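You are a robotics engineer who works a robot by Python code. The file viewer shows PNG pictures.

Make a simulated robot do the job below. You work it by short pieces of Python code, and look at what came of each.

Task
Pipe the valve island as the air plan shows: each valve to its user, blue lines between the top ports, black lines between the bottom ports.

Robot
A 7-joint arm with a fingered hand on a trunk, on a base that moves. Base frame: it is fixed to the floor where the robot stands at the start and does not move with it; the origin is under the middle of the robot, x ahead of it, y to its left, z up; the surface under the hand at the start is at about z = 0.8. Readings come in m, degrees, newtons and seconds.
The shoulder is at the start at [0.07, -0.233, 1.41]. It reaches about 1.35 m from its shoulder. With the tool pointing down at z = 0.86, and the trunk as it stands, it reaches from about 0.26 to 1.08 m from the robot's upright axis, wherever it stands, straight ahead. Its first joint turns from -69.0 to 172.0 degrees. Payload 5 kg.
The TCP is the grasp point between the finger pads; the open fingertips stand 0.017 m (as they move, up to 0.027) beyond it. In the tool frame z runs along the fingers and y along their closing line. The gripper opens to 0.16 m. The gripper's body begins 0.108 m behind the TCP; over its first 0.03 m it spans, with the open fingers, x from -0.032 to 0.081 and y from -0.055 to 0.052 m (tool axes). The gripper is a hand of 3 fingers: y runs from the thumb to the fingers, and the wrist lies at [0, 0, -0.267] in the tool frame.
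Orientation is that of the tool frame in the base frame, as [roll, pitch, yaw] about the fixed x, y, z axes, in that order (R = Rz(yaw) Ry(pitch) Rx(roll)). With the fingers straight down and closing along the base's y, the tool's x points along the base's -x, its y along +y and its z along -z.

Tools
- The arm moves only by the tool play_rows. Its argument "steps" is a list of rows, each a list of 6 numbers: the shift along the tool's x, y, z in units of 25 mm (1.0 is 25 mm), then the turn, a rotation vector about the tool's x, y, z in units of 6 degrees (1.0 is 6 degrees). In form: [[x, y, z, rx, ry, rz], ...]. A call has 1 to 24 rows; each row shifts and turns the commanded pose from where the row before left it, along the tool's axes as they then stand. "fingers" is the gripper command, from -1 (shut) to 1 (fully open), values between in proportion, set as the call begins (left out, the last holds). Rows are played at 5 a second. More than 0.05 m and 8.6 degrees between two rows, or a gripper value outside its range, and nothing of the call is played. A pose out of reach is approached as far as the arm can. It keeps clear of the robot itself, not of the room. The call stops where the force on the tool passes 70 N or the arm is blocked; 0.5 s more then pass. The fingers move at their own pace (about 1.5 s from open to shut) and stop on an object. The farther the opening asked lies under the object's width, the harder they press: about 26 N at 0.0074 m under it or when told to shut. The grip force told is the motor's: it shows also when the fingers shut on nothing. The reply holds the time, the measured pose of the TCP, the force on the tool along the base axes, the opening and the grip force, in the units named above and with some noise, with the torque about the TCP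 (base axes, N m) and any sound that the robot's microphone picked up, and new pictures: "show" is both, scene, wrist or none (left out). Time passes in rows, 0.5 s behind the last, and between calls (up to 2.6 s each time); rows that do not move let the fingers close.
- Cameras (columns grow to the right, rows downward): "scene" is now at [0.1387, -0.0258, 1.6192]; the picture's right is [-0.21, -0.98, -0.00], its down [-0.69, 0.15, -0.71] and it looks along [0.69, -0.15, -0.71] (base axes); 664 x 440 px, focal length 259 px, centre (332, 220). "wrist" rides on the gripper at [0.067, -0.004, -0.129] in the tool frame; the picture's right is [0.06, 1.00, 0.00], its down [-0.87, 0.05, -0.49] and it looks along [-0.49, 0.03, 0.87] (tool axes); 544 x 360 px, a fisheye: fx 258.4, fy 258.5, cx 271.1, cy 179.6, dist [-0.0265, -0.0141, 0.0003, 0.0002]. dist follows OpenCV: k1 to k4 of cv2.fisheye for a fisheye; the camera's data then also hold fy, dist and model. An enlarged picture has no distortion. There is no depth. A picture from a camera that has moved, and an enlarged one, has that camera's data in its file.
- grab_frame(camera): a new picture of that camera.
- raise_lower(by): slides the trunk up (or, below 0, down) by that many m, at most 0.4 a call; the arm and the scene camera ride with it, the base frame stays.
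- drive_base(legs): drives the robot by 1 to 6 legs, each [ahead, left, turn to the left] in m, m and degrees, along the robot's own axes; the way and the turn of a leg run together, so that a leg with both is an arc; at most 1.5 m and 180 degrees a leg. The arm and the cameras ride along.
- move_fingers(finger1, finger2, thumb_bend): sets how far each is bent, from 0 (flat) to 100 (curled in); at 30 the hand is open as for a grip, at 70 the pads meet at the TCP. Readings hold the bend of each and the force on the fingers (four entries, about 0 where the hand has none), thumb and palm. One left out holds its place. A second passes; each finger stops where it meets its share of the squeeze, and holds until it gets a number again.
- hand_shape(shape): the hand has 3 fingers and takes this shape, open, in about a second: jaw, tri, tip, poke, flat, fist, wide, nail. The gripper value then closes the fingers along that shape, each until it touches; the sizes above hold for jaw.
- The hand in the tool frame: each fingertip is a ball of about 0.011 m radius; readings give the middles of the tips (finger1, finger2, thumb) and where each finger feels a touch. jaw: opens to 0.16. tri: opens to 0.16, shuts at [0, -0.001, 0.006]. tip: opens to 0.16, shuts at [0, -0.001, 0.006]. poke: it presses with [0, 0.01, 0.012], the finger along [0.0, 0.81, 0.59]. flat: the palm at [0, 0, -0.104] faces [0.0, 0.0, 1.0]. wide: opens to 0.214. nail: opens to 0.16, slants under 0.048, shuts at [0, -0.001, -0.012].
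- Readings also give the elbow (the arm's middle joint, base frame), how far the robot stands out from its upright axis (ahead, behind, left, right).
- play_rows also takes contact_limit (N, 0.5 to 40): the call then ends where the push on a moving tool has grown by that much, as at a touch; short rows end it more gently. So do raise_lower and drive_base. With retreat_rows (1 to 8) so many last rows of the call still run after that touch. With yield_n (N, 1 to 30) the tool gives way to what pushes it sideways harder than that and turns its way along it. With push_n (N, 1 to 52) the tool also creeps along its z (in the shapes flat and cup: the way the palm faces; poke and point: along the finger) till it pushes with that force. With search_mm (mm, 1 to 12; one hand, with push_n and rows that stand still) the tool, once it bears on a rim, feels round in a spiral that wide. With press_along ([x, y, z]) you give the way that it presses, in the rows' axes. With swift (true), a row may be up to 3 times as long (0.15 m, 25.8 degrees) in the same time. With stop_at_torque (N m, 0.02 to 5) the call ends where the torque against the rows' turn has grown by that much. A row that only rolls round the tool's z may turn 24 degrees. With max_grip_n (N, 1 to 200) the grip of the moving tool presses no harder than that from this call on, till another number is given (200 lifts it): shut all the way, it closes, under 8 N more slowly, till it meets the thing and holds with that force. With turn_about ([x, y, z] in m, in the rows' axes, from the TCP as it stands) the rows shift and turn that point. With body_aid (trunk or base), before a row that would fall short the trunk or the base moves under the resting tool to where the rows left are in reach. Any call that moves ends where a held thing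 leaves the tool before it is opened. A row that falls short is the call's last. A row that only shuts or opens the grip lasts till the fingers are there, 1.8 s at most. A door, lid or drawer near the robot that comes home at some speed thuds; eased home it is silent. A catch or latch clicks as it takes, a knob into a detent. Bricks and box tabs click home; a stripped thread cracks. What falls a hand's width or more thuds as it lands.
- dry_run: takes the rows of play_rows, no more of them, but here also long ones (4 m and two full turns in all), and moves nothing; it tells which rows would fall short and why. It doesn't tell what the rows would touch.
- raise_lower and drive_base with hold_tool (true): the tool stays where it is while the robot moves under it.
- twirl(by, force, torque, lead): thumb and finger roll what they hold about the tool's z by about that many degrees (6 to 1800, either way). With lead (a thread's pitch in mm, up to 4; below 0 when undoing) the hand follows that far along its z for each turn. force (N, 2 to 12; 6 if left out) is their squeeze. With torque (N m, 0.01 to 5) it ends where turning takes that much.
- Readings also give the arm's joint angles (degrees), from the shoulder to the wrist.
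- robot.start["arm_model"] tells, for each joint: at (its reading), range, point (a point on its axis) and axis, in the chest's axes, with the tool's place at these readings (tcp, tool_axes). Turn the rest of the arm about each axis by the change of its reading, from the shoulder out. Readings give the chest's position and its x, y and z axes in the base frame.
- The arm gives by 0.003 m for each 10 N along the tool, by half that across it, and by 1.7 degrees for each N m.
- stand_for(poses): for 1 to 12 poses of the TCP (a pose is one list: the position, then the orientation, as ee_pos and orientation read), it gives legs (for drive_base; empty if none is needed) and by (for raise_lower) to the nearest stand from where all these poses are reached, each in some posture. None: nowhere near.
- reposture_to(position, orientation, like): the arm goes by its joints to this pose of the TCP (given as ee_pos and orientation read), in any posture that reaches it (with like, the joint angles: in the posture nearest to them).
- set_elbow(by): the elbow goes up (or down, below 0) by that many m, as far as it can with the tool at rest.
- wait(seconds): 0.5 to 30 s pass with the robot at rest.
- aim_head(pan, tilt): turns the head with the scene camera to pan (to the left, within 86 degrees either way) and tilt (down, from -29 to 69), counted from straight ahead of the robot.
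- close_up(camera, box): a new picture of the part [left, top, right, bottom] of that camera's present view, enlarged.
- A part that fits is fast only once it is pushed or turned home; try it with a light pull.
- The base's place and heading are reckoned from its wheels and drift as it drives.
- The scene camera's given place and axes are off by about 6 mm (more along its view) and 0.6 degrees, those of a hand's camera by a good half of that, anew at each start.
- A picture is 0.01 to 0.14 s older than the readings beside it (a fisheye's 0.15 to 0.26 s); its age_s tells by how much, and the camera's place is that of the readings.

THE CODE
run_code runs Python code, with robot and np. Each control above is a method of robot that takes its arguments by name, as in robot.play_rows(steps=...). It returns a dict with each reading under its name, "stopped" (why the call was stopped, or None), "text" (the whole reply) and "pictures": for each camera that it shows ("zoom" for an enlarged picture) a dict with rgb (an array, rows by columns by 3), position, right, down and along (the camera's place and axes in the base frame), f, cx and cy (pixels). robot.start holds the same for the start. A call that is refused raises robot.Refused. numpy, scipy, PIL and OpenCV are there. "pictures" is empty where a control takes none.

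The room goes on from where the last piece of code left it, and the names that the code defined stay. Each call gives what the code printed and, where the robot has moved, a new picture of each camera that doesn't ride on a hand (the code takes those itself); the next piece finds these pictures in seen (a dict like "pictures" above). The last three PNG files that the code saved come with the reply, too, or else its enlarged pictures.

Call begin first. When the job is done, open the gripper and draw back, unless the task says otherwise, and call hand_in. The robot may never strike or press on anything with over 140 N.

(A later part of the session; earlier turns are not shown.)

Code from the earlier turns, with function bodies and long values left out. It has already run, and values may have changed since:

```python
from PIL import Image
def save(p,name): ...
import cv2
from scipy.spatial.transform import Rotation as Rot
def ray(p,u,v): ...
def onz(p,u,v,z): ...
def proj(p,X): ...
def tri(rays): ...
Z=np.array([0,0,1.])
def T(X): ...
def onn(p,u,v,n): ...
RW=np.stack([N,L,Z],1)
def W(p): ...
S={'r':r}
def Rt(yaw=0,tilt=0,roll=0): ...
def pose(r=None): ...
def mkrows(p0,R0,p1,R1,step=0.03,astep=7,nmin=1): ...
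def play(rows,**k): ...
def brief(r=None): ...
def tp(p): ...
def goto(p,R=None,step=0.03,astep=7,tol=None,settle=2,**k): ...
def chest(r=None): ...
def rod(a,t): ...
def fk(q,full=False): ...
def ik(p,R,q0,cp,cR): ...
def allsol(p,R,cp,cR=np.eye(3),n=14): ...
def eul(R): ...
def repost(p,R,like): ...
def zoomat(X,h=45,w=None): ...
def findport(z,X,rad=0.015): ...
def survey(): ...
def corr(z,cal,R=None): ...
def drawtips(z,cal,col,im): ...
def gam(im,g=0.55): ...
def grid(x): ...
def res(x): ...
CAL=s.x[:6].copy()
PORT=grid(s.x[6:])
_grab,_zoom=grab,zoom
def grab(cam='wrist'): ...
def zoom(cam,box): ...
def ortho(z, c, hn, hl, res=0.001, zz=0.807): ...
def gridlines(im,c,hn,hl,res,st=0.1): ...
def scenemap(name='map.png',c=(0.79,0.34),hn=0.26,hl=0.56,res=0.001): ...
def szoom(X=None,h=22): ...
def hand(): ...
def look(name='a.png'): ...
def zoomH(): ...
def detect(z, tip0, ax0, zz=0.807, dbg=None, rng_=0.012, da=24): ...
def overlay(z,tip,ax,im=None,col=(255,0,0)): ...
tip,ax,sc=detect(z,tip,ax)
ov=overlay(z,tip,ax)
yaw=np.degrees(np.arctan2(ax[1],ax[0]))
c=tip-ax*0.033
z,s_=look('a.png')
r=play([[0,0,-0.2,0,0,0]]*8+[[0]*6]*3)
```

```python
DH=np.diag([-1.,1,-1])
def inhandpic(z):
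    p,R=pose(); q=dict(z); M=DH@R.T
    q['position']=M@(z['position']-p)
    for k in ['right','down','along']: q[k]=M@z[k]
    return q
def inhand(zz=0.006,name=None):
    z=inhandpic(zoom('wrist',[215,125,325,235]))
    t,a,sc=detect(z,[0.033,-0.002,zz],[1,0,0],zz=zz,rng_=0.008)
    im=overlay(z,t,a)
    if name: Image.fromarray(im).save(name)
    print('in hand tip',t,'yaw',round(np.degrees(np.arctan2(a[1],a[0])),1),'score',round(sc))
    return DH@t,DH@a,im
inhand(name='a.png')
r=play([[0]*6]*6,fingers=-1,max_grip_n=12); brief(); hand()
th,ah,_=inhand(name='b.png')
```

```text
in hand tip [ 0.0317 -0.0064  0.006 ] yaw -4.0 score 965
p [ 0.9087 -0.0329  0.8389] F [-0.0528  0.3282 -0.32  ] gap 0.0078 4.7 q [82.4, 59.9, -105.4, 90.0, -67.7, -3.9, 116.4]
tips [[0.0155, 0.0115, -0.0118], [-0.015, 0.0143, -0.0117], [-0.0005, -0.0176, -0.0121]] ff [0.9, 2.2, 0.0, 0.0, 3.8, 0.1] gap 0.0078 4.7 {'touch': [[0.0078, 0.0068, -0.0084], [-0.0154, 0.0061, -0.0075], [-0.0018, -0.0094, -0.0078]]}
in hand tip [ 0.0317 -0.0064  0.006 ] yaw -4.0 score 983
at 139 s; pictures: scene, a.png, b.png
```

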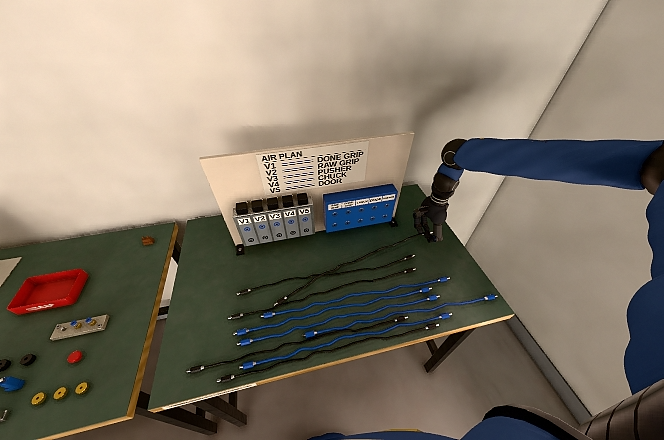

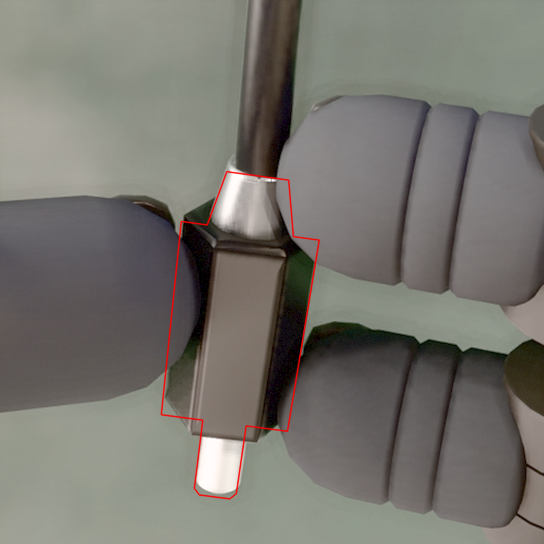

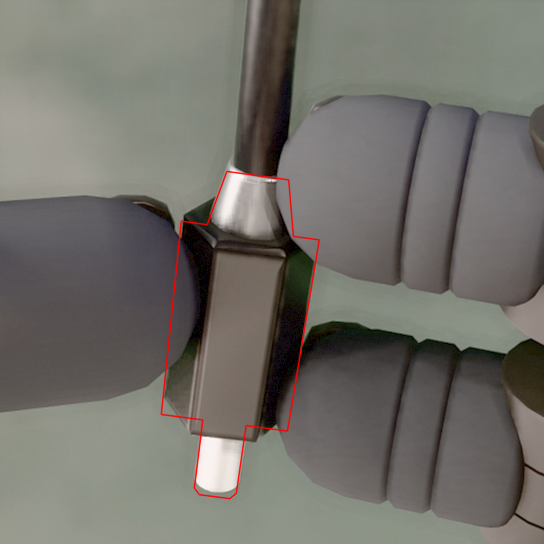

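```python
def aim(port,th,ah,back,tilt=5,roll=0,off=(0,0)):
    yaw=-np.degrees(np.arctan2(ah[1],-ah[0]))
    R=Rt(0,0,roll)@DH@Rt(yaw,0)@np.eye(3)
    R=Rot.from_euler('y',-tilt,degrees=True).as_matrix()@R
    X=PORT[port]+np.array([-back,off[0],off[1]])
    return X-R@th,R
p_,R_=aim('U4b',th,ah,0.04); print(p_,R_,R_@ah, Rt(4,5))
goto([0.90,0.0,0.88],Rt(-70),step=0.015,astep=4)
goto(p_,R_,step=0.015,astep=4,tol=0.001); brief(); hand()
th,ah,_=inhand(name='b.png')
w=grab(); save(w,'a.png')
Image.fromarray(gam(szoom(h=40)['rgb'],0.7)).save('c.png')
```

```text
[0.9313 0.158  0.8662] [[-0.9938 -0.0695  0.0872]
 [-0.0698  0.9976  0.    ]
 [-0.0869 -0.0061 -0.9962]] [0.9962 0.     0.0872] [[-0.9938 -0.0698  0.0869]
 [-0.0695  0.9976  0.0061]
 [-0.0872  0.     -0.9962]]
p [0.9316 0.1577 0.8655] F [-0.2023  0.0092  0.11  ] gap 0.0077 4.3 q [89.1, 48.9, -110.9, 101.2, -66.0, -8.9, 45.9]
tips [[0.0155, 0.0115, -0.0118], [-0.015, 0.0143, -0.0117], [-0.0005, -0.0176, -0.0121]] ff [0.7, 2.1, 0.1, 0.0, 3.6, 0.0] gap 0.0077 4.3 {'touch': [[0.0065, 0.0069, -0.0089], [-0.0133, 0.0059, -0.008], [-0.0018, -0.0096, -0.008]]}
in hand tip [ 0.0325 -0.0067  0.006 ] yaw -1.0 score 1046
at 144 s; pictures: scene, b.png, a.png, c.png
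```

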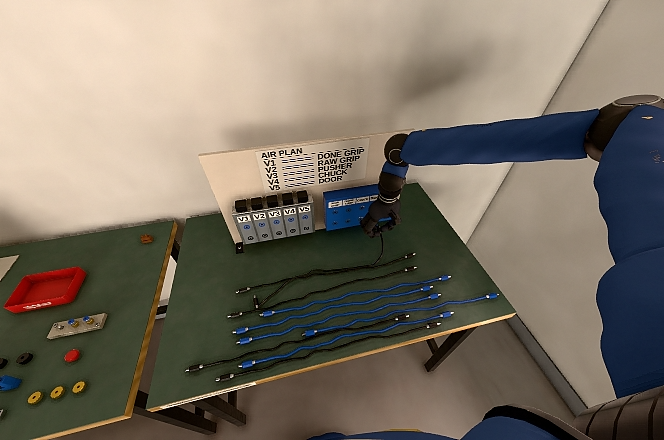

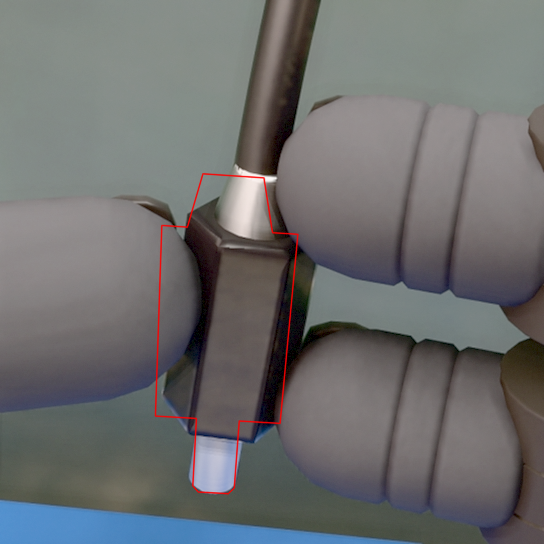

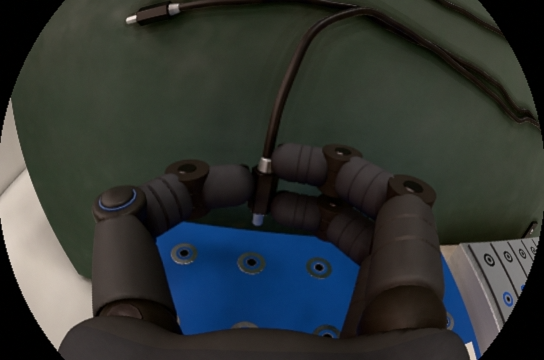

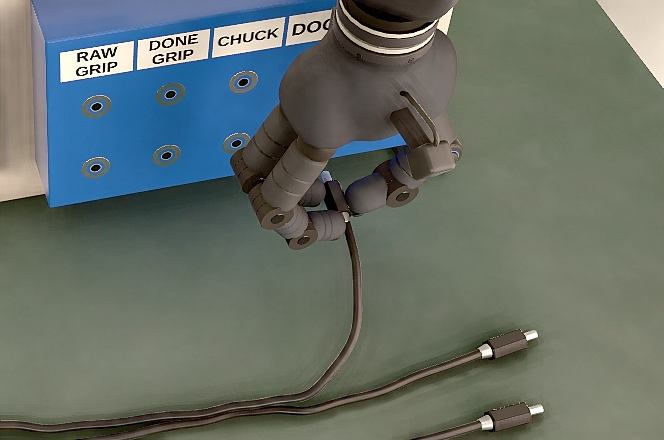

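```python
def ticks(im,st=50):
    im=im.copy()
    for x in range(st,im.shape[1],st):
        for y in range(st,im.shape[0],st): cv2.circle(im,(x,y),1,(255,255,0),-1)
    return im
zw=zoom('wrist',[215,190,305,280]); b=findport(zw,PORT['U4b']); print(b,proj(zw,PORT['U4b']))
p,R=pose(); X=p+R@np.array([-0.0317,-0.0064,-0.006]); print(X,proj(zw,X))
zs=szoom(X+np.array([0.01,0.03,0]),h=22)
print(proj(zs,X))
for k in ['U1b','U2b','U3b','U1t','U2t','U3t']: print(k,proj(zs,PORT[k]),findport(zs,PORT[k]))
Image.fromarray(ticks(gam(zw['rgb']))).save('a.png'); Image.fromarray(ticks(gam(zs['rgb'],0.7))).save('b.png')
```

```text
(np.float64(9.777758983806025), array([227.4155, 421.402 ]), np.float64(0.007167374995716454)) [[237.1835 420.9653]]
[0.9631 0.1536 0.8742] [[266.9434 195.5095]]
[[418.3264 233.8321]]
U1b [[  8.7894 227.1983]] (np.float64(23.08331616207015), array([  3.881 , 204.6429]), np.float64(0.0043811303256320756))
U2b [[135.7531 205.4626]] (np.float64(23.242904604634138), array([131.2167, 182.6667]), np.float64(0.005881370665675316))
U3b [[260.7272 184.0675]] (np.float64(23.59978653808352), array([258.1982, 160.6036]), np.float64(0.0058669306367099125))
U1t [[  9.8176 118.2093]] (np.float64(25.10178155333668), array([ 4.7523, 93.6239]), np.float64(0.004692794760574877))
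U2t [[142.2437  96.4347]] (np.float64(25.34969108295572), array([138.1818,  71.4126]), np.float64(0.005947682979066189))
U3t [[272.506  75.016]] (np.float64(25.613540990804108), array([270.7426,  49.4632]), np.float64(0.006114444590795402))
at 144 s; pictures: a.png, b.png
```

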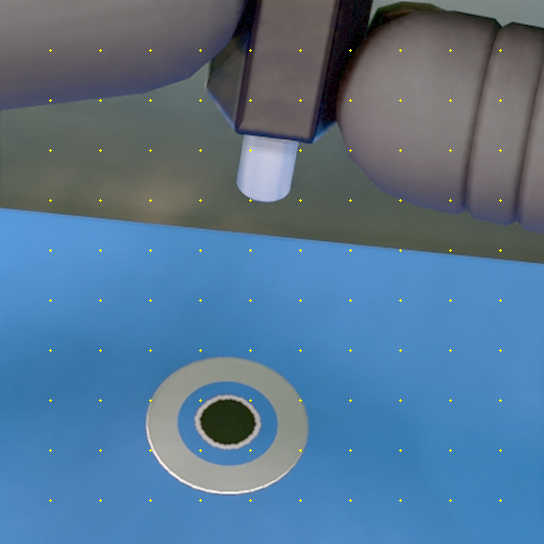

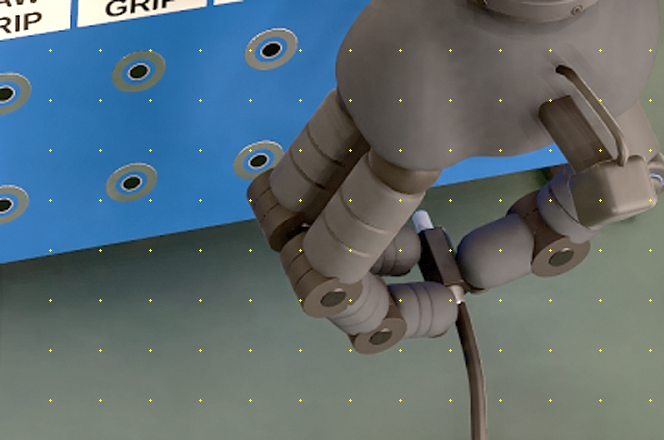

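```python
def tip_tool(z,u,v,zz=0.006): return DH@onz(inhandpic(z),u,v,zz)
def on_face(z,u,v,n):
    o,d=ray(z,u,v); return o+d*(n-o[0])/d[0]
th=tip_tool(zw,264,187); ah=np.array([-np.cos(0.09),-np.sin(0.09),0]); print(th)
Ph=on_face(zw,*b[1],PORT['U4b'][0]); print(Ph,PORT['U4b'])
p_,R_=aim('U4b',th,ah,0.008,tilt=5,off=(Ph-PORT['U4b'])[1:])
goto(p_,R_,step=0.006,astep=2,tol=0.0007,contact_limit=4); brief(); hand()
zw=zoom('wrist',[215,170,305,260]); b=findport(zw,PORT['U4b']); print(b); print(on_face(zw,*b[1],PORT['U4b'][0]) if b else None)
p,R=pose(); print(p+R@th)
Image.fromarray(ticks(gam(zw['rgb']))).save('a.png'); Image.fromarray(gam(szoom(p+np.array([0,0,0.04]),h=35)['rgb'],0.7)).save('b.png')
```

```text
[-0.0305 -0.0068 -0.006 ]
[1.0027 0.1526 0.8752] [1.0027 0.1538 0.8749]
p [0.9633 0.1581 0.8674] F [-0.2251 -0.3284  0.11  ] gap 0.0077 4.5 q [88.9, 47.0, -110.1, 96.8, -65.8, -7.2, 42.2]
tips [[0.0155, 0.0115, -0.0118], [-0.015, 0.0143, -0.0117], [-0.0005, -0.0176, -0.0121]] ff [0.8, 2.0, 0.0, 0.0, 3.5, 0.0] gap 0.0077 4.5 {'touch': [[0.007, 0.0076, -0.0088], [-0.0138, 0.0054, -0.0084], [-0.0012, -0.0092, -0.0082]]}
(np.float64(5.955420526912927), array([229.2272, 345.9953]), np.float64(0.0070495159744350284))
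[1.0027 0.1535 0.8757]
[0.9937 0.1544 0.8761]
at 148 s; pictures: scene, a.png, b.png
```

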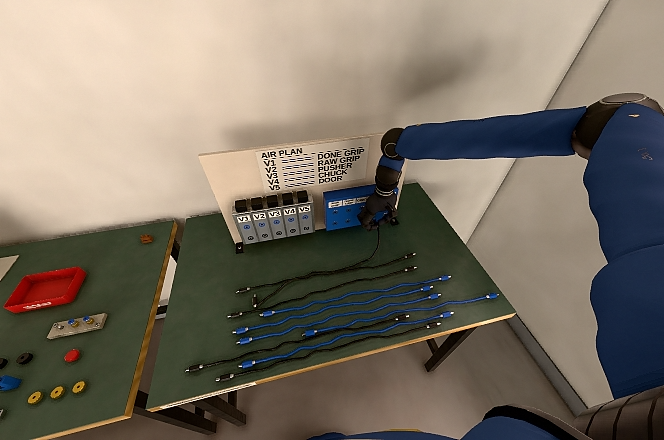

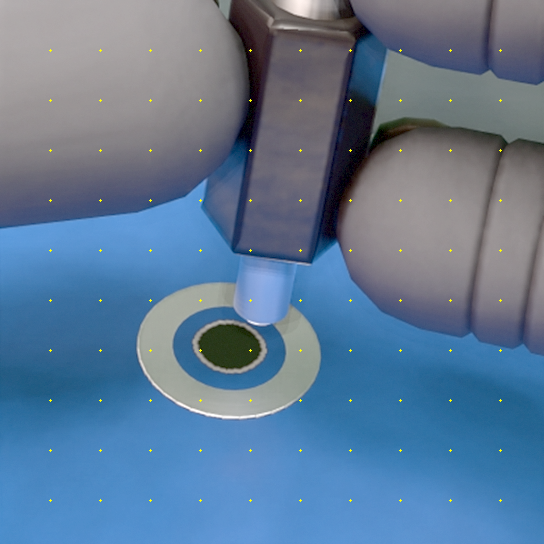

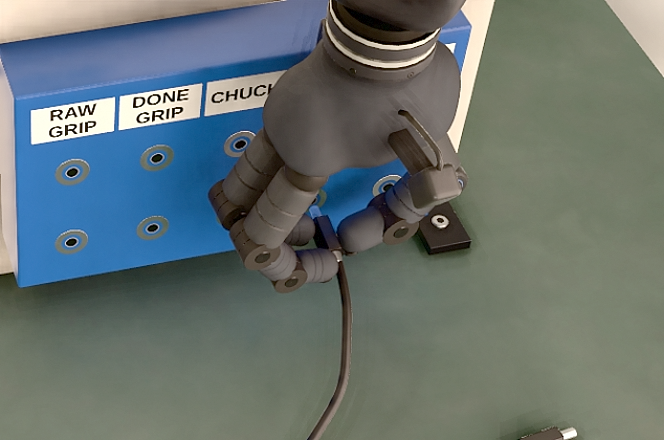

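```python
A=[];B=[];PP=[]
for i in range(10):
    r=robot.play_rows(steps=[[0]*6],show='wrist'); S['r']=r; z=tp(r['pictures']['wrist']); p,R=pose()
    A.append(R.T@(z['position']-p)); B.append(R.T@np.stack([z['right'],z['down'],z['along']],1)); PP.append(np.r_[p,r['orientation'],z['position']])
print(np.mean(A,0),np.std(A,0)); print(np.mean(B,0),np.std(B,0)); print(np.array(PP))
for i in range(4):
    z=_zoom('wrist',[215,170,305,260]); print(z['position'],z['along'],z['f'],z['cx'],z['cy'],R.T@z['along'],findport(corr(z,CAL),PORT['U4b'])[1])
```

```text
[ 0.0657 -0.0031 -0.1313] [0.     0.0001 0.    ]
[[ 0.0616 -0.8698 -0.4894]
 [ 0.9981  0.0543  0.0291]
 [ 0.0013 -0.4903  0.8716]] [[0. 0. 0.]
 [0. 0. 0.]
 [0. 0. 0.]]
[[   0.9632    0.1581    0.8674 -179.7       5.1     155.4       0.8866    0.148     0.9924]
 [   0.9632    0.1582    0.8674 -179.7       5.1     155.4       0.8866    0.148     0.9924]
 [   0.9632    0.1582    0.8674 -179.7       5.1     155.4       0.8866    0.148     0.9924]
 [   0.9632    0.1581    0.8674 -179.7       5.1     155.4       0.8867    0.1481    0.9924]
 [   0.9632    0.1582    0.8674 -179.7       5.1     155.4       0.8867    0.1482    0.9924]
 [   0.9632    0.1582    0.8674 -179.7       5.1     155.4       0.8867    0.1482    0.9924]
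 [   0.9632    0.1582    0.8674 -179.7       5.1     155.4       0.8867    0.1481    0.9924]
 [   0.9632    0.1582    0.8674 -179.7       5.1     155.4       0.8867    0.1481    0.9924]
 [   0.9632    0.1581    0.8674 -179.7       5.1     155.4       0.8867    0.1481    0.9924]
 [   0.9632    0.1581    0.8674 -179.7       5.1     155.4       0.8867    0.1481    0.9924]]
[0.8867 0.1481 0.9924] [ 0.5597  0.0805 -0.8248] 1485.3 340.4 55.8 [-0.4893  0.029   0.8716] [231.6196 347.8982]
[0.8867 0.1481 0.9924] [ 0.5597  0.0805 -0.8248] 1485.3 340.4 55.8 [-0.4893  0.029   0.8716] [231.6267 347.9213]
[0.8867 0.1481 0.9924] [ 0.5597  0.0805 -0.8248] 1485.3 340.4 55.8 [-0.4893  0.029   0.8716] [231.6395 347.8952]
[0.8867 0.1481 0.9924] [ 0.5597  0.0805 -0.8248] 1485.3 340.4 55.8 [-0.4893  0.029   0.8716] [231.6208 347.9004]
at 151 s; pictures: scene, 279_zoom.png, 280_zoom.png, 281_zoom.png
```

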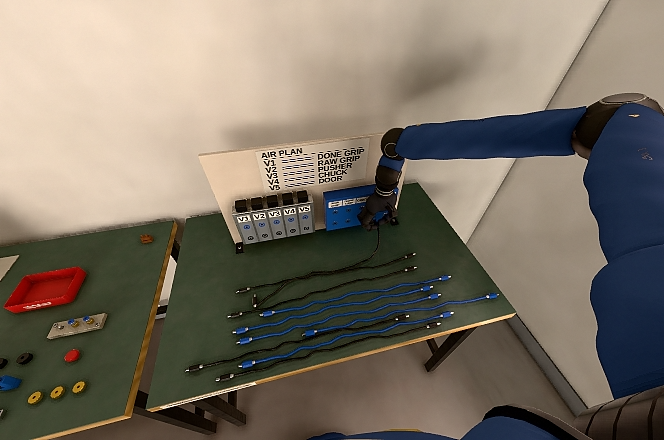

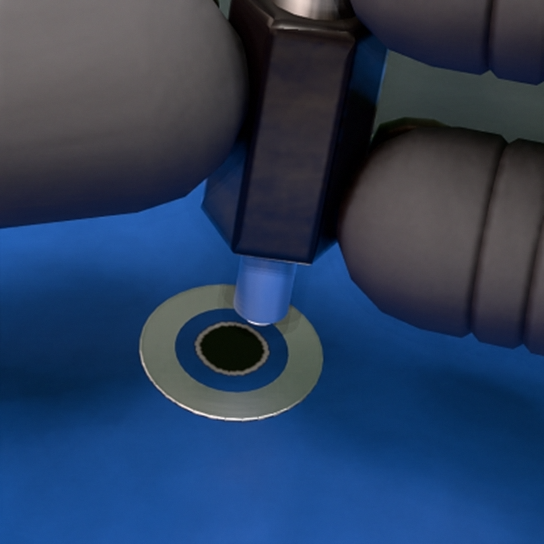

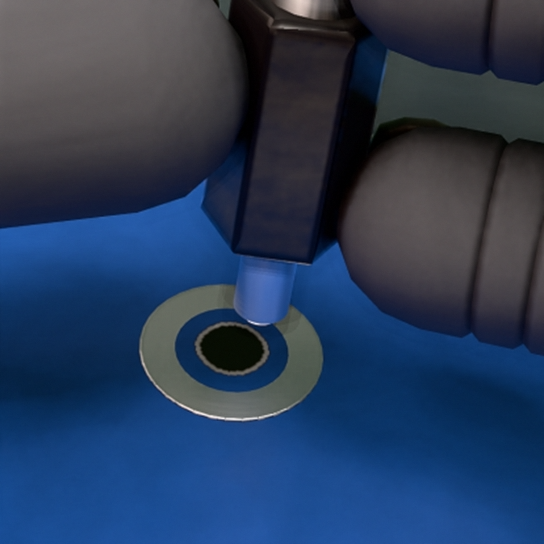

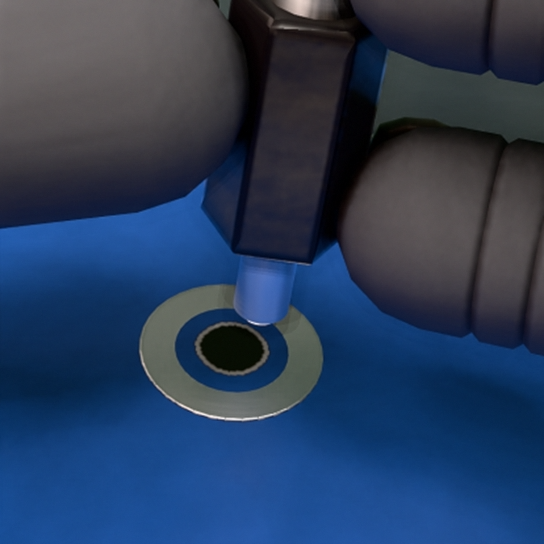

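```python
zw=zoom('wrist',[215,170,305,260]); b=findport(zw,PORT['U4b'])
th=tip_tool(zw,262,309); print(th,p_)
p,R=pose(); Ph=on_face(zw,*b[1],PORT['U4b'][0]); print(p+R@th,Ph,proj(zw,p+R@th))
def shift(d,n=1,settle=3,**k):
    p,R=pose(); row=[float(v) for v in R.T@np.array(d)/n/0.025]+[0,0,0]
    return play([row]*n+[[0]*6]*settle,**k)
for i in range(3):
    p,R=pose(); e=Ph-(p+R@th); e[0]=0; shift(e); print(e,pose()[0]-p)
zw=zoom('wrist',[215,170,305,260]); b=findport(zw,PORT['U4b']); p,R=pose(); print(p+R@th,on_face(zw,*b[1],PORT['U4b'][0]))
Image.fromarray(ticks(gam(zw['rgb']))).save('a.png')
```

```text
[-0.0328 -0.005  -0.006 ] [0.9644 0.1566 0.8665]
[0.9957 0.1564 0.8763] [1.0027 0.1537 0.8759] [[261.9624 308.8635]]
[ 0.     -0.0026 -0.0004] [ 0.0016 -0.0023 -0.0011]
[ 0.     -0.0003  0.0007] [-0.0007 -0.      0.0006]
[ 0.     -0.0002  0.0001] [-0.0001 -0.0001  0.    ]
[0.9965 0.1539 0.8758] [1.0027 0.1521 0.8752]
at 154 s; pictures: scene, a.png
```

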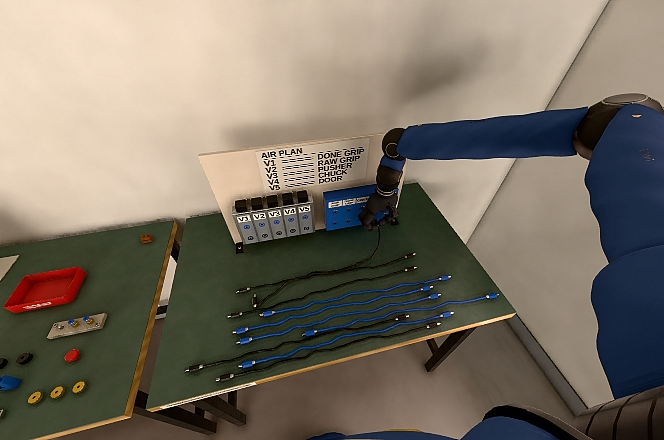

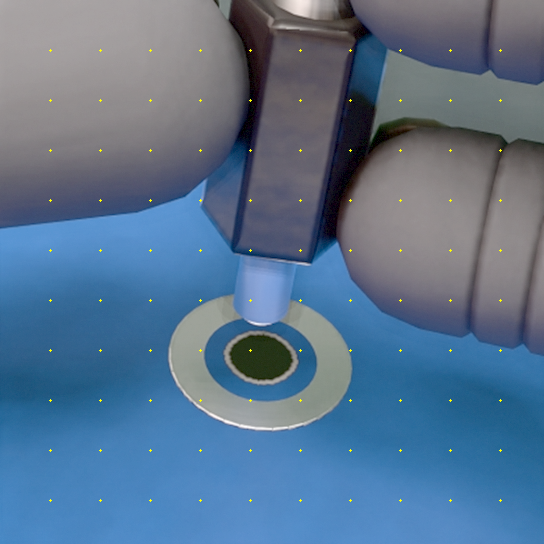

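```python
CB=np.array([[0.062,0.998,0.0],[-0.8696,0.054,-0.4908],[-0.4898,0.0305,0.8713]]).T
U_,_,V_=np.linalg.svd(CB); CB=U_@V_
CP=np.array([0.067,-0.004,-0.129])+CAL[:3]; CB=Rot.from_rotvec(CAL[3:6]).as_matrix()@CB
def meas(r=None):
    r=r or S['r']
    return RW.T@np.array(r['ee_pos']), RW.T@Rot.from_euler('xyz',r['orientation'],degrees=True).as_matrix()
S['est']=meas(); S['n']=1
def pose(r=None): return S['est'][0].copy(),S['est'][1].copy()
def resync(): S['est']=meas(); S['n']=1
def play(rows,**k):
    r=robot.play_rows(steps=rows,**k); S['r']=r
    if r['stopped'] or any(a in k for a in ('push_n','yield_n','turn_about')):
        if r['stopped']: print('STOPPED',r['stopped'][:90])
        resync(); return r
    p,R=pose(); mv=0
    for w in rows:
        p=p+R@np.array(w[:3])*0.025; R=R@Rot.from_rotvec(np.radians(np.array(w[3:])*6)).as_matrix(); mv+=np.linalg.norm(w)
    pm,Rm=meas()
    if np.linalg.norm(pm-p)>0.006 or np.degrees(Rot.from_matrix(R.T@Rm).magnitude())>1.5:
        print('pose differs',pm-p,np.degrees(Rot.from_matrix(R.T@Rm).as_rotvec())); resync(); return r
    if mv>1 and not np.any(rows[-1]):
        S['n']=min(S['n']+1,4); a=1/S['n']
        p=p+a*(pm-p); R=R@Rot.from_rotvec(a*Rot.from_matrix(R.T@Rm).as_rotvec()).as_matrix()
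    S['est']=(p,R); return r
def goto(p,R=None,step=0.03,astep=7,settle=3,tol=None,**k):
    p0,R0=pose()
    if R is None: R=R0
    rows=mkrows(p0,R0,np.array(p,float),R,step,astep)+[[0]*6]*settle
    nch=int(np.ceil(len(rows)/24)); sz=int(np.ceil(len(rows)/nch))
    for i in range(0,len(rows),sz):
        r=robot.play_rows(steps=rows[i:i+sz],**k) if False else play2(rows[i:i+sz],last=i+sz>=len(rows),**k)
        if r['stopped']: return r
    return r
def play2(rows,last=True,**k): return play(rows,**k)
def fixcam(z):
    p,R=pose(); q=dict(z); q['position']=p+R@CP
    for i,k in enumerate(['right','down','along']): q[k]=R@CB[:,i]
    return q
def grab(cam='wrist'):
    z=_grab(cam); return fixcam(z) if cam=='wrist' else z
def zoom(cam,box):
    z=_zoom(cam,box); return fixcam(z) if cam=='wrist' else z
def force(): r=S['r']; return RW.T@np.array(r.get('mean force',r['ft_force']))
zw=zoom('wrist',[215,170,305,260]); b=findport(zw,PORT['U4b'])
th=tip_tool(zw,262,309); p,R=pose(); Ph=on_face(zw,*b[1],PORT['U4b'][0]); print(th,p+R@th,Ph)
e=Ph-(p+R@th); e[0]=0; shift(e)
ims=[]
for i in range(6):
    shift([0.002,0,0],n=2,settle=2); print(pose()[0],force(),S['r']['finger forces'])
    ims.append(cv2.resize(gam(zoom('wrist',[215,150,315,250])['rgb']),(400,400)))
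    if force()[0]<-2.5: break
while len(ims)<6: ims.append(ims[-1]*0)
Image.fromarray(np.vstack([np.hstack(ims[:3]),np.hstack(ims[3:])])).save('a.png'); print(S['r']['text'])
```

```text
[-0.0297 -0.0057 -0.006 ] [0.9936 0.1529 0.8755] [1.0027 0.1538 0.8738]
[0.9661 0.1566 0.8651] [-0.2195 -0.0009 -0.12  ] [0.8, 1.9, 0.0, 0.1, 3.5, 0.0]
[0.9681 0.1566 0.8651] [ 0.01    0.1217 -0.2   ] [0.8, 2.0, 0.0, 0.1, 3.6, 0.0]
[0.9701 0.1566 0.8651] [ 0.4585  0.0479 -0.07  ] [0.8, 2.1, 0.0, 0.1, 3.6, 0.0]
[0.9721 0.1566 0.8651] [-0.3679  0.0746 -0.21  ] [0.8, 2.0, 0.0, 0.0, 3.5, 0.1]
[0.9741 0.1566 0.8651] [-0.3117  0.0379  0.11  ] [0.7, 2.2, 0.0, 0.0, 3.5, 0.1]
[0.9761 0.1566 0.8651] [-0.9294  0.1634 -0.23  ] [4.8, 5.0, 0.0, 0.0, 7.2, 0.1]
t: 160.5
ee_pos: [0.9213, -0.3574, 0.8666]
orientation: [-179.7, 5.1, 155.4]
ft_force: [-1.5, -0.4, -0.1]
mean force: [-0.72, 0.61, -0.23]
ft_torque: [0.02, 0.02, 0.03]
finger_gap: 0.0039
grasp_force: 11.5
shape: nail
bend: [75.0, 74.0, 59.0]
finger forces: [4.8, 5.0, 0.0, 0.0, 7.2, 0.1]
fingertips: [[0.0154, 0.0104, -0.0121], [-0.0151, 0.0115, -0.0124], [0.0003, -0.0159, -0.0125]]
touch: [[0.0089, 0.004, -0.0037], [-0.0104, 0.0047, -0.0039], [-0.006, -0.0078, -0.0025]]
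joint angles: [88.7, 46.3, -109.9, 94.9, -65.7, -6.6, 41.1]
elbow: [0.5053, -0.4281, 1.3827]
joints allow a turn about the tool's z of: [130.0, -220.0]
trunk travel left (down, up): [-0.795, 0.145]
robot x, y, heading: [0.4151, 0.35, -31.4]
stands out: [0.844, 0.28, 0.28, 0.717]
chest position: [0.4174, 0.337, 1.4045]
chest axes: [[0.852, -0.5235, -0.0047], [0.5235, 0.852, 0.0046], [0.0015, -0.0064, 1.0]]
head pan, tilt: [-12.0, 45.0]
at 161 s; pictures: scene, a.png
```

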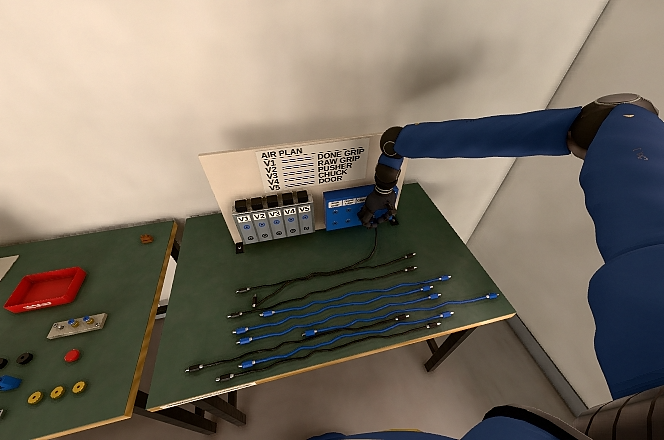

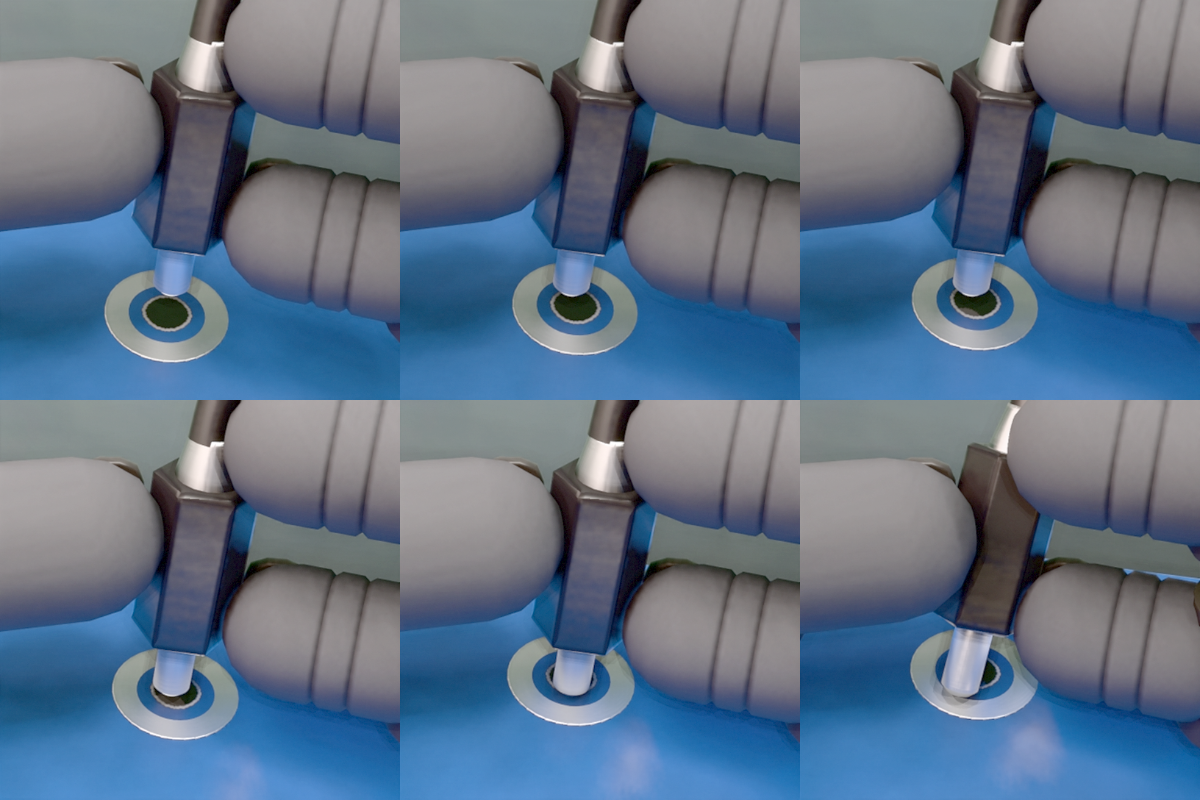

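```python
shift([-0.05,0,0],n=8); brief(); hand()
look('a.png')
scenemap();
```

```text
p [0.9261 0.1562 0.8657] F [ 0.3017 -0.1596  0.2   ] gap 0.0021 7.9 q [89.2, 49.4, -110.8, 102.2, -66.3, -9.3, 44.8]
tips [[0.0149, 0.0083, -0.0116], [-0.0159, 0.0117, -0.0104], [0.0003, -0.0159, -0.0125]] ff [4.3, 5.6, 0.1, 0.0, 7.2, 0.0] gap 0.0021 7.9 {'touch': [[0.0083, 0.0028, -0.0043], [-0.0126, 0.005, -0.0057], [-0.0065, -0.0085, -0.0013]]}
at 163 s; pictures: scene, a.png, map.png
```

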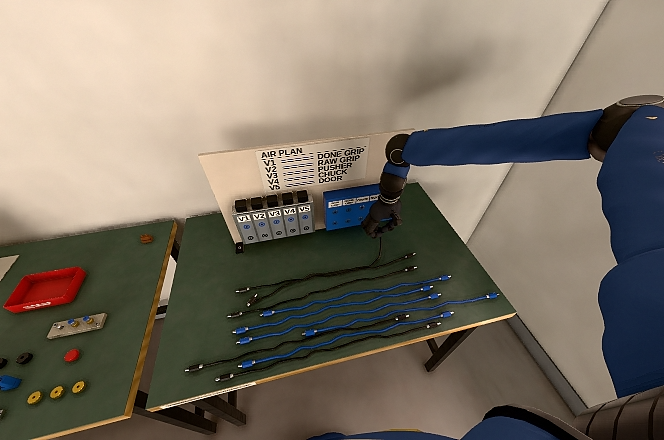

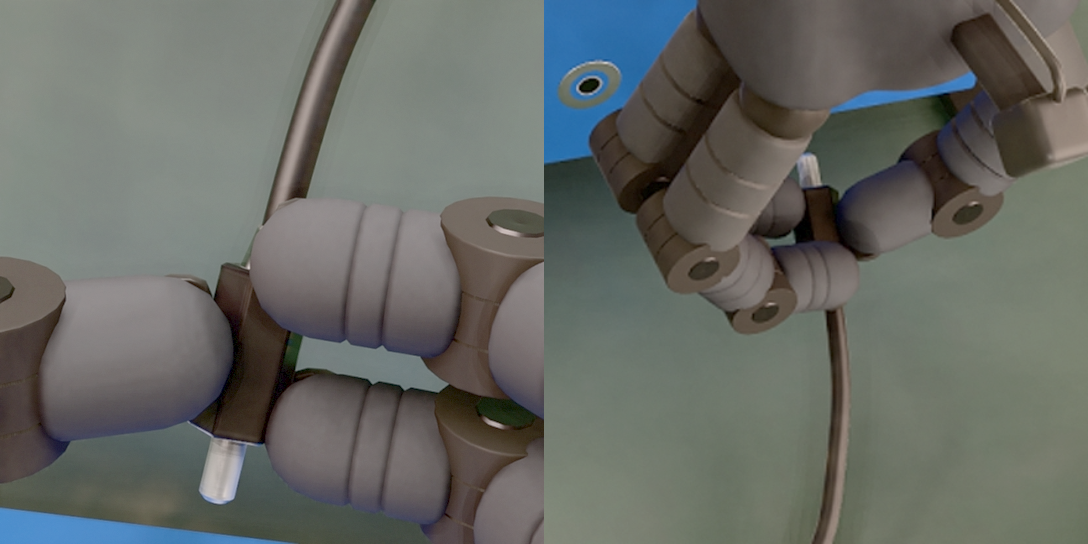

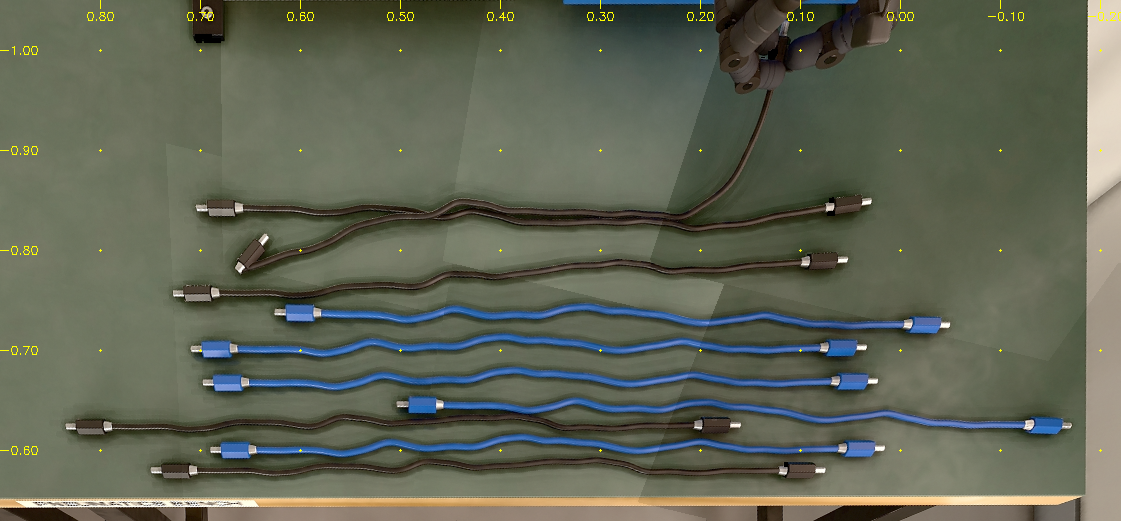

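```python
goto([0.90,0.03,0.83],Rt(-75),step=0.012,astep=4)
r=shift([0,0,-0.028],n=14,contact_limit=3); brief(); hand()
play([[0]*6]*5,fingers=-0.6); shift([0,0,0.035],n=3); brief()
z=zoom('wrist',[200,85,340,225]); p,R=pose()
tip,ax,sc=detect(z,p+R@np.array([-0.033,-0.003,0]),-R[:,0]); print(tip,ax,sc)
Image.fromarray(overlay(z,tip,ax)).save('a.png')
w=grab(); c=(0.85,0.1); im=ortho(w,c,0.1,0.15,0.0004,0.803); Image.fromarray(gridlines(gam(im),c,0.1,0.15,0.0004,0.05)).save('b.png')
```

```text
STOPPED stopped in row 14: the force on the tool changed by as much as was asked; the commanded po
p [0.9008 0.0289 0.8085] F [0.4889 0.749  0.7   ] gap 0.0017 12.1 q [80.9, 57.1, -105.0, 94.3, -67.4, -7.2, 110.3]
tips [[0.0149, 0.0083, -0.0116], [-0.0159, 0.0117, -0.0104], [0.0001, -0.0147, -0.0129]] ff [5.7, 10.0, 0.1, 0.0, 10.3, 0.0] gap 0.0017 12.1 {'touch': [[0.0096, 0.0059, -0.005], [-0.012, 0.0051, -0.0055], [-0.0077, -0.007, -0.0021]]}
p [0.9003 0.0283 0.8428] F [-0.1332  0.0496  0.17  ] gap 0.0313 0.1 q [82.0, 57.9, -103.6, 95.6, -69.8, -6.8, 110.9]
[ 0.9029 -0.0036  0.807 ] [ 0.1374 -0.9905  0.    ] 1153.0464
at 175 s; pictures: scene, a.png, b.png
```

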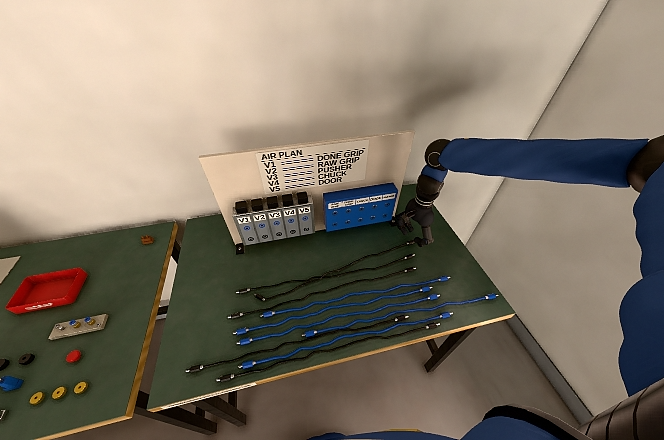

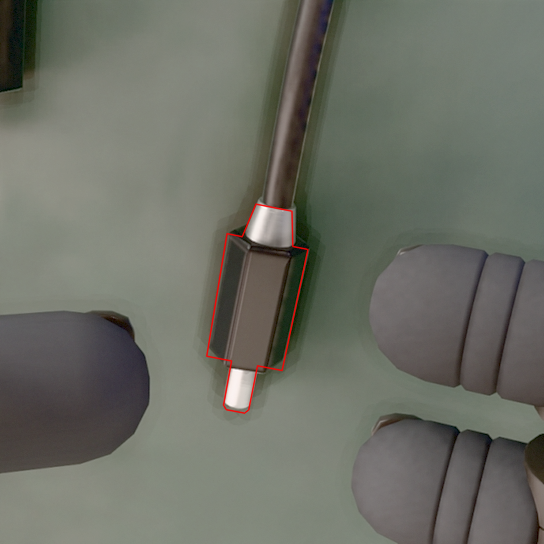

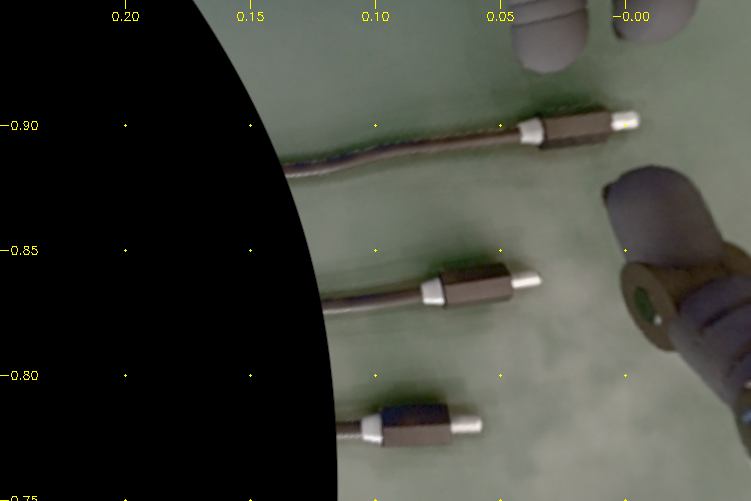

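```python
def yawof(a): return float(np.degrees(np.arctan2(a[1],a[0])))
def pick(tip,ax,D=0.034,f=-0.63,lift=0.02,show=True):
    c=tip-ax*D; side=np.cross(Z,ax); c=c+side*0.001
    goto([c[0],c[1],0.818],Rt(yawof(ax)),step=0.012,astep=4,fingers=f)
    z=zoom('wrist',[200,105,340,245]); tip,ax,sc=detect(z,tip,ax,rng_=0.004,da=4); im=overlay(z,tip,ax)
    c=tip-ax*D+side*0.001
    goto([c[0],c[1],0.805],step=0.005,settle=1,contact_limit=6)
    r=shift([0,0,-0.009],n=6,settle=1,contact_limit=3); print('down',pose()[0])
    r=play([[0]*6]*8,fingers=-1,max_grip_n=5,push_n=3); hand()
    if lift: r=shift([0,0,lift],n=int(lift/0.005)+1); hand()
    return im
im=pick(tip,ax); Image.fromarray(im).save('a.png')
goto([0.845,0.12,0.835],Rt(-82),step=0.01,astep=3); hand()
z=zoom('wrist',[170,50,370,250]); c=(0.83,0.13); im=ortho(z,c,0.05,0.08,0.0002,0.802); Image.fromarray(gridlines(gam(im),c,0.05,0.08,0.0002,0.02)).save('b.png')
look('c.png');
```

```text
STOPPED stopped in row 7: the force on the tool changed by as much as was asked; the commanded pos
down [0.8993 0.0322 0.7983]
tips [[0.0144, 0.0069, -0.0117], [-0.0153, 0.016, -0.0117], [-0.0001, -0.0182, -0.0138]] ff [1.6, 2.6, 0.0, 0.0, 5.7, 0.0] gap 0.0071 5.5 {'touch': [[0.013, 0.0072, -0.0041], [-0.0158, 0.008, -0.0081], [0.0013, -0.0096, -0.0093]]}
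tips [[0.0144, 0.0084, -0.012], [-0.0153, 0.016, -0.0117], [-0.0001, -0.0182, -0.0138]] ff [0.4, 1.9, 0.1, 0.1, 4.5, 0.0] gap 0.0064 5.1 {'touch': [[0.0054, 0.0049, -0.0081], [-0.0157, 0.0081, -0.0076], [0.0007, -0.0088, -0.0087]]}
tips [[0.0144, 0.0084, -0.012], [-0.0153, 0.016, -0.0117], [-0.0001, -0.0182, -0.0138]] ff [0.4, 2.0, 0.0, 0.1, 4.6, 0.1] gap 0.0064 5.4 {'touch': [[0.0055, 0.0051, -0.0085], [-0.0163, 0.0079, -0.0073], [0.0008, -0.008, -0.0081]]}
at 186 s; pictures: scene, a.png, b.png, c.png
```

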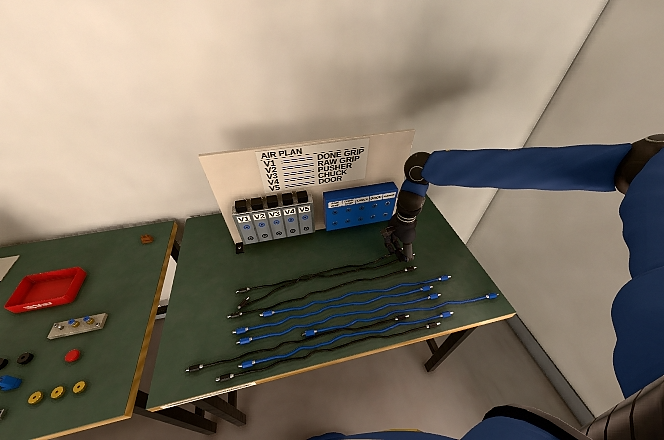

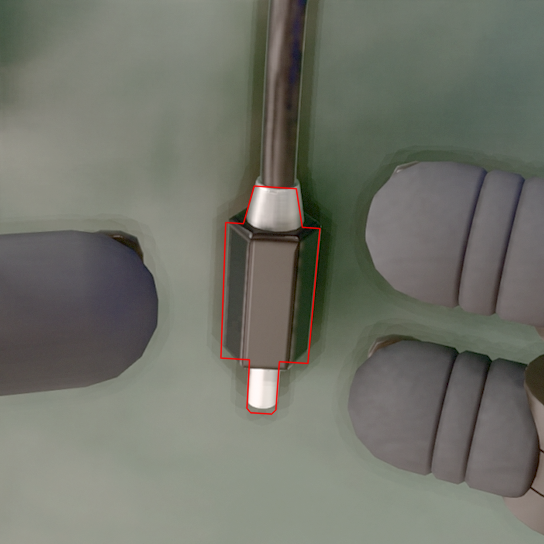

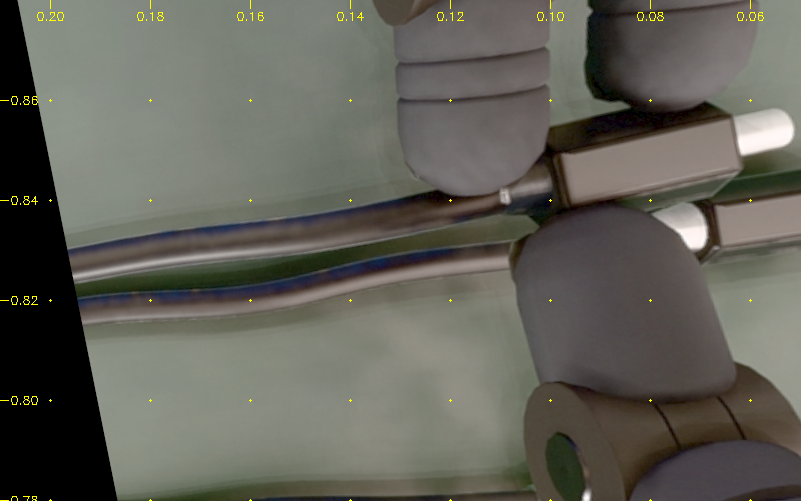

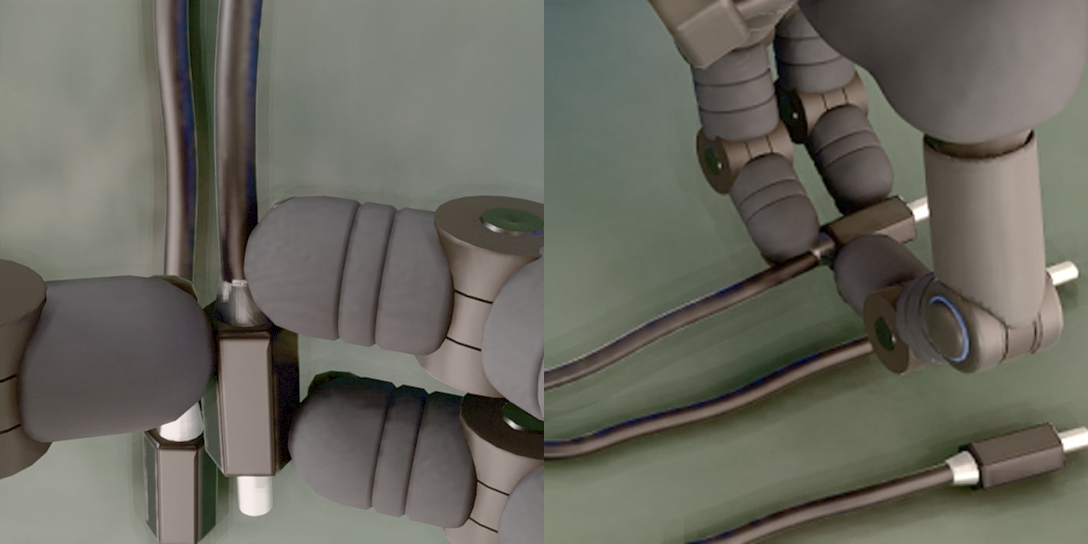

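```python
goto([0.8243,0.149,0.815],Rt(-81),step=0.008,astep=3)
ims=[gam(zoom('wrist',[200,95,340,235])['rgb'])]
goto([0.8243,0.149,0.807],step=0.004)
for i in range(10):
    shift([0,0,-0.001],settle=2); print(pose()[0][2].round(4),force(),end=' '); hand()
    if i in(3,6): ims.append(gam(zoom('wrist',[200,95,340,235])['rgb']))
    if force()[2]>10: break
ims.append(gam(zoom('wrist',[200,95,340,235])['rgb']))
Image.fromarray(np.hstack([cv2.resize(i,(400,400)) for i in ims])).save('a.png'); look('b.png');
```

```text
0.806 [0.1552 0.3687 0.18  ] tips [[0.0144, 0.0084, -0.012], [-0.0153, 0.016, -0.0117], [-0.0001, -0.0182, -0.0138]] ff [0.4, 1.9, 0.1, 0.1, 4.6, 0.0] gap 0.0064 4.8 {'touch': [[0.0061, 0.0049, -0.0087], [-0.0156, 0.0078, -0.0078], [0.0008, -0.0092, -0.0096]]}
0.805 [ 0.2782 -0.4166  0.38  ] tips [[0.0144, 0.0084, -0.012], [-0.0153, 0.016, -0.0117], [-0.0001, -0.0182, -0.0138]] ff [0.4, 1.8, 0.0, 0.0, 4.6, 0.1] gap 0.0063 5.3 {'touch': [[0.0065, 0.0053, -0.009], [-0.016, 0.0089, -0.0081], [0.0015, -0.008, -0.0085]]}
0.804 [-0.274  -0.2644 -0.03  ] tips [[0.0144, 0.0084, -0.012], [-0.0153, 0.016, -0.0117], [-0.0001, -0.0182, -0.0138]] ff [0.3, 1.8, 0.0, 0.0, 4.8, 0.0] gap 0.0063 5.1 {'touch': [[0.0061, 0.0044, -0.0091], [-0.0159, 0.0077, -0.0081], [0.0009, -0.0093, -0.009]]}
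0.803 [-0.1041  0.6341  0.75  ] tips [[0.0144, 0.0084, -0.012], [-0.0153, 0.016, -0.0117], [-0.0001, -0.0182, -0.0138]] ff [0.3, 1.7, 0.0, 0.0, 5.0, 0.1] gap 0.0064 4.9 {'touch': [[0.0055, 0.0053, -0.0091], [-0.0158, 0.0078, -0.0079], [0.0012, -0.009, -0.0088]]}
0.802 [-0.0063 -1.1388  2.58  ] tips [[0.0158, 0.0065, -0.0124], [-0.0153, 0.016, -0.0117], [-0.0001, -0.0182, -0.0138]] ff [0.4, 1.7, 0.0, 0.0, 5.6, 0.1] gap 0.0064 4.7 {'touch': [[0.0056, 0.0051, -0.0106], [-0.0165, 0.0076, -0.0077], [0.0016, -0.0095, -0.0095]]}
0.801 [ 0.0742 -0.999   3.88  ] tips [[0.0158, 0.0065, -0.0124], [-0.0153, 0.016, -0.0117], [-0.0001, -0.0182, -0.0138]] ff [0.3, 1.5, 0.0, 0.0, 6.1, 0.0] gap 0.0064 5.2 {'touch': [[0.0062, 0.0051, -0.0101], [-0.0162, 0.0065, -0.0086], [0.0006, -0.009, -0.0095]]}
0.8 [-0.9953 -1.2302  6.02  ] tips [[0.0158, 0.0065, -0.0124], [-0.0153, 0.016, -0.0117], [-0.0001, -0.0182, -0.0138]] ff [0.1, 1.1, 0.0, 0.0, 7.1, 0.0] gap 0.0068 4.8 {'touch': [None, [-0.0159, 0.007, -0.0077], [0.0013, -0.0093, -0.0088]]}
0.799 [-0.7227  0.9791  8.47  ] tips [[0.0146, 0.0062, -0.0137], [-0.015, 0.015, -0.012], [-0.0001, -0.0182, -0.0138]] ff [0.1, 0.9, 0.1, 0.0, 7.8, 0.1] gap 0.0068 5.1 {'touch': [None, [-0.0164, 0.0073, -0.0074], [0.0009, -0.0096, -0.0085]]}
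0.798 [-0.5637  1.0836 10.66  ] tips [[0.0146, 0.0062, -0.0137], [-0.0154, 0.0149, -0.0134], [-0.0001, -0.0192, -0.0128]] ff [0.1, 0.7, 0.0, 0.1, 8.5, 0.0] gap 0.0074 5.2 {'touch': [None, [-0.0167, 0.0066, -0.0083], [0.0006, -0.01, -0.0098]]}
at 196 s; pictures: scene, a.png, b.png
```

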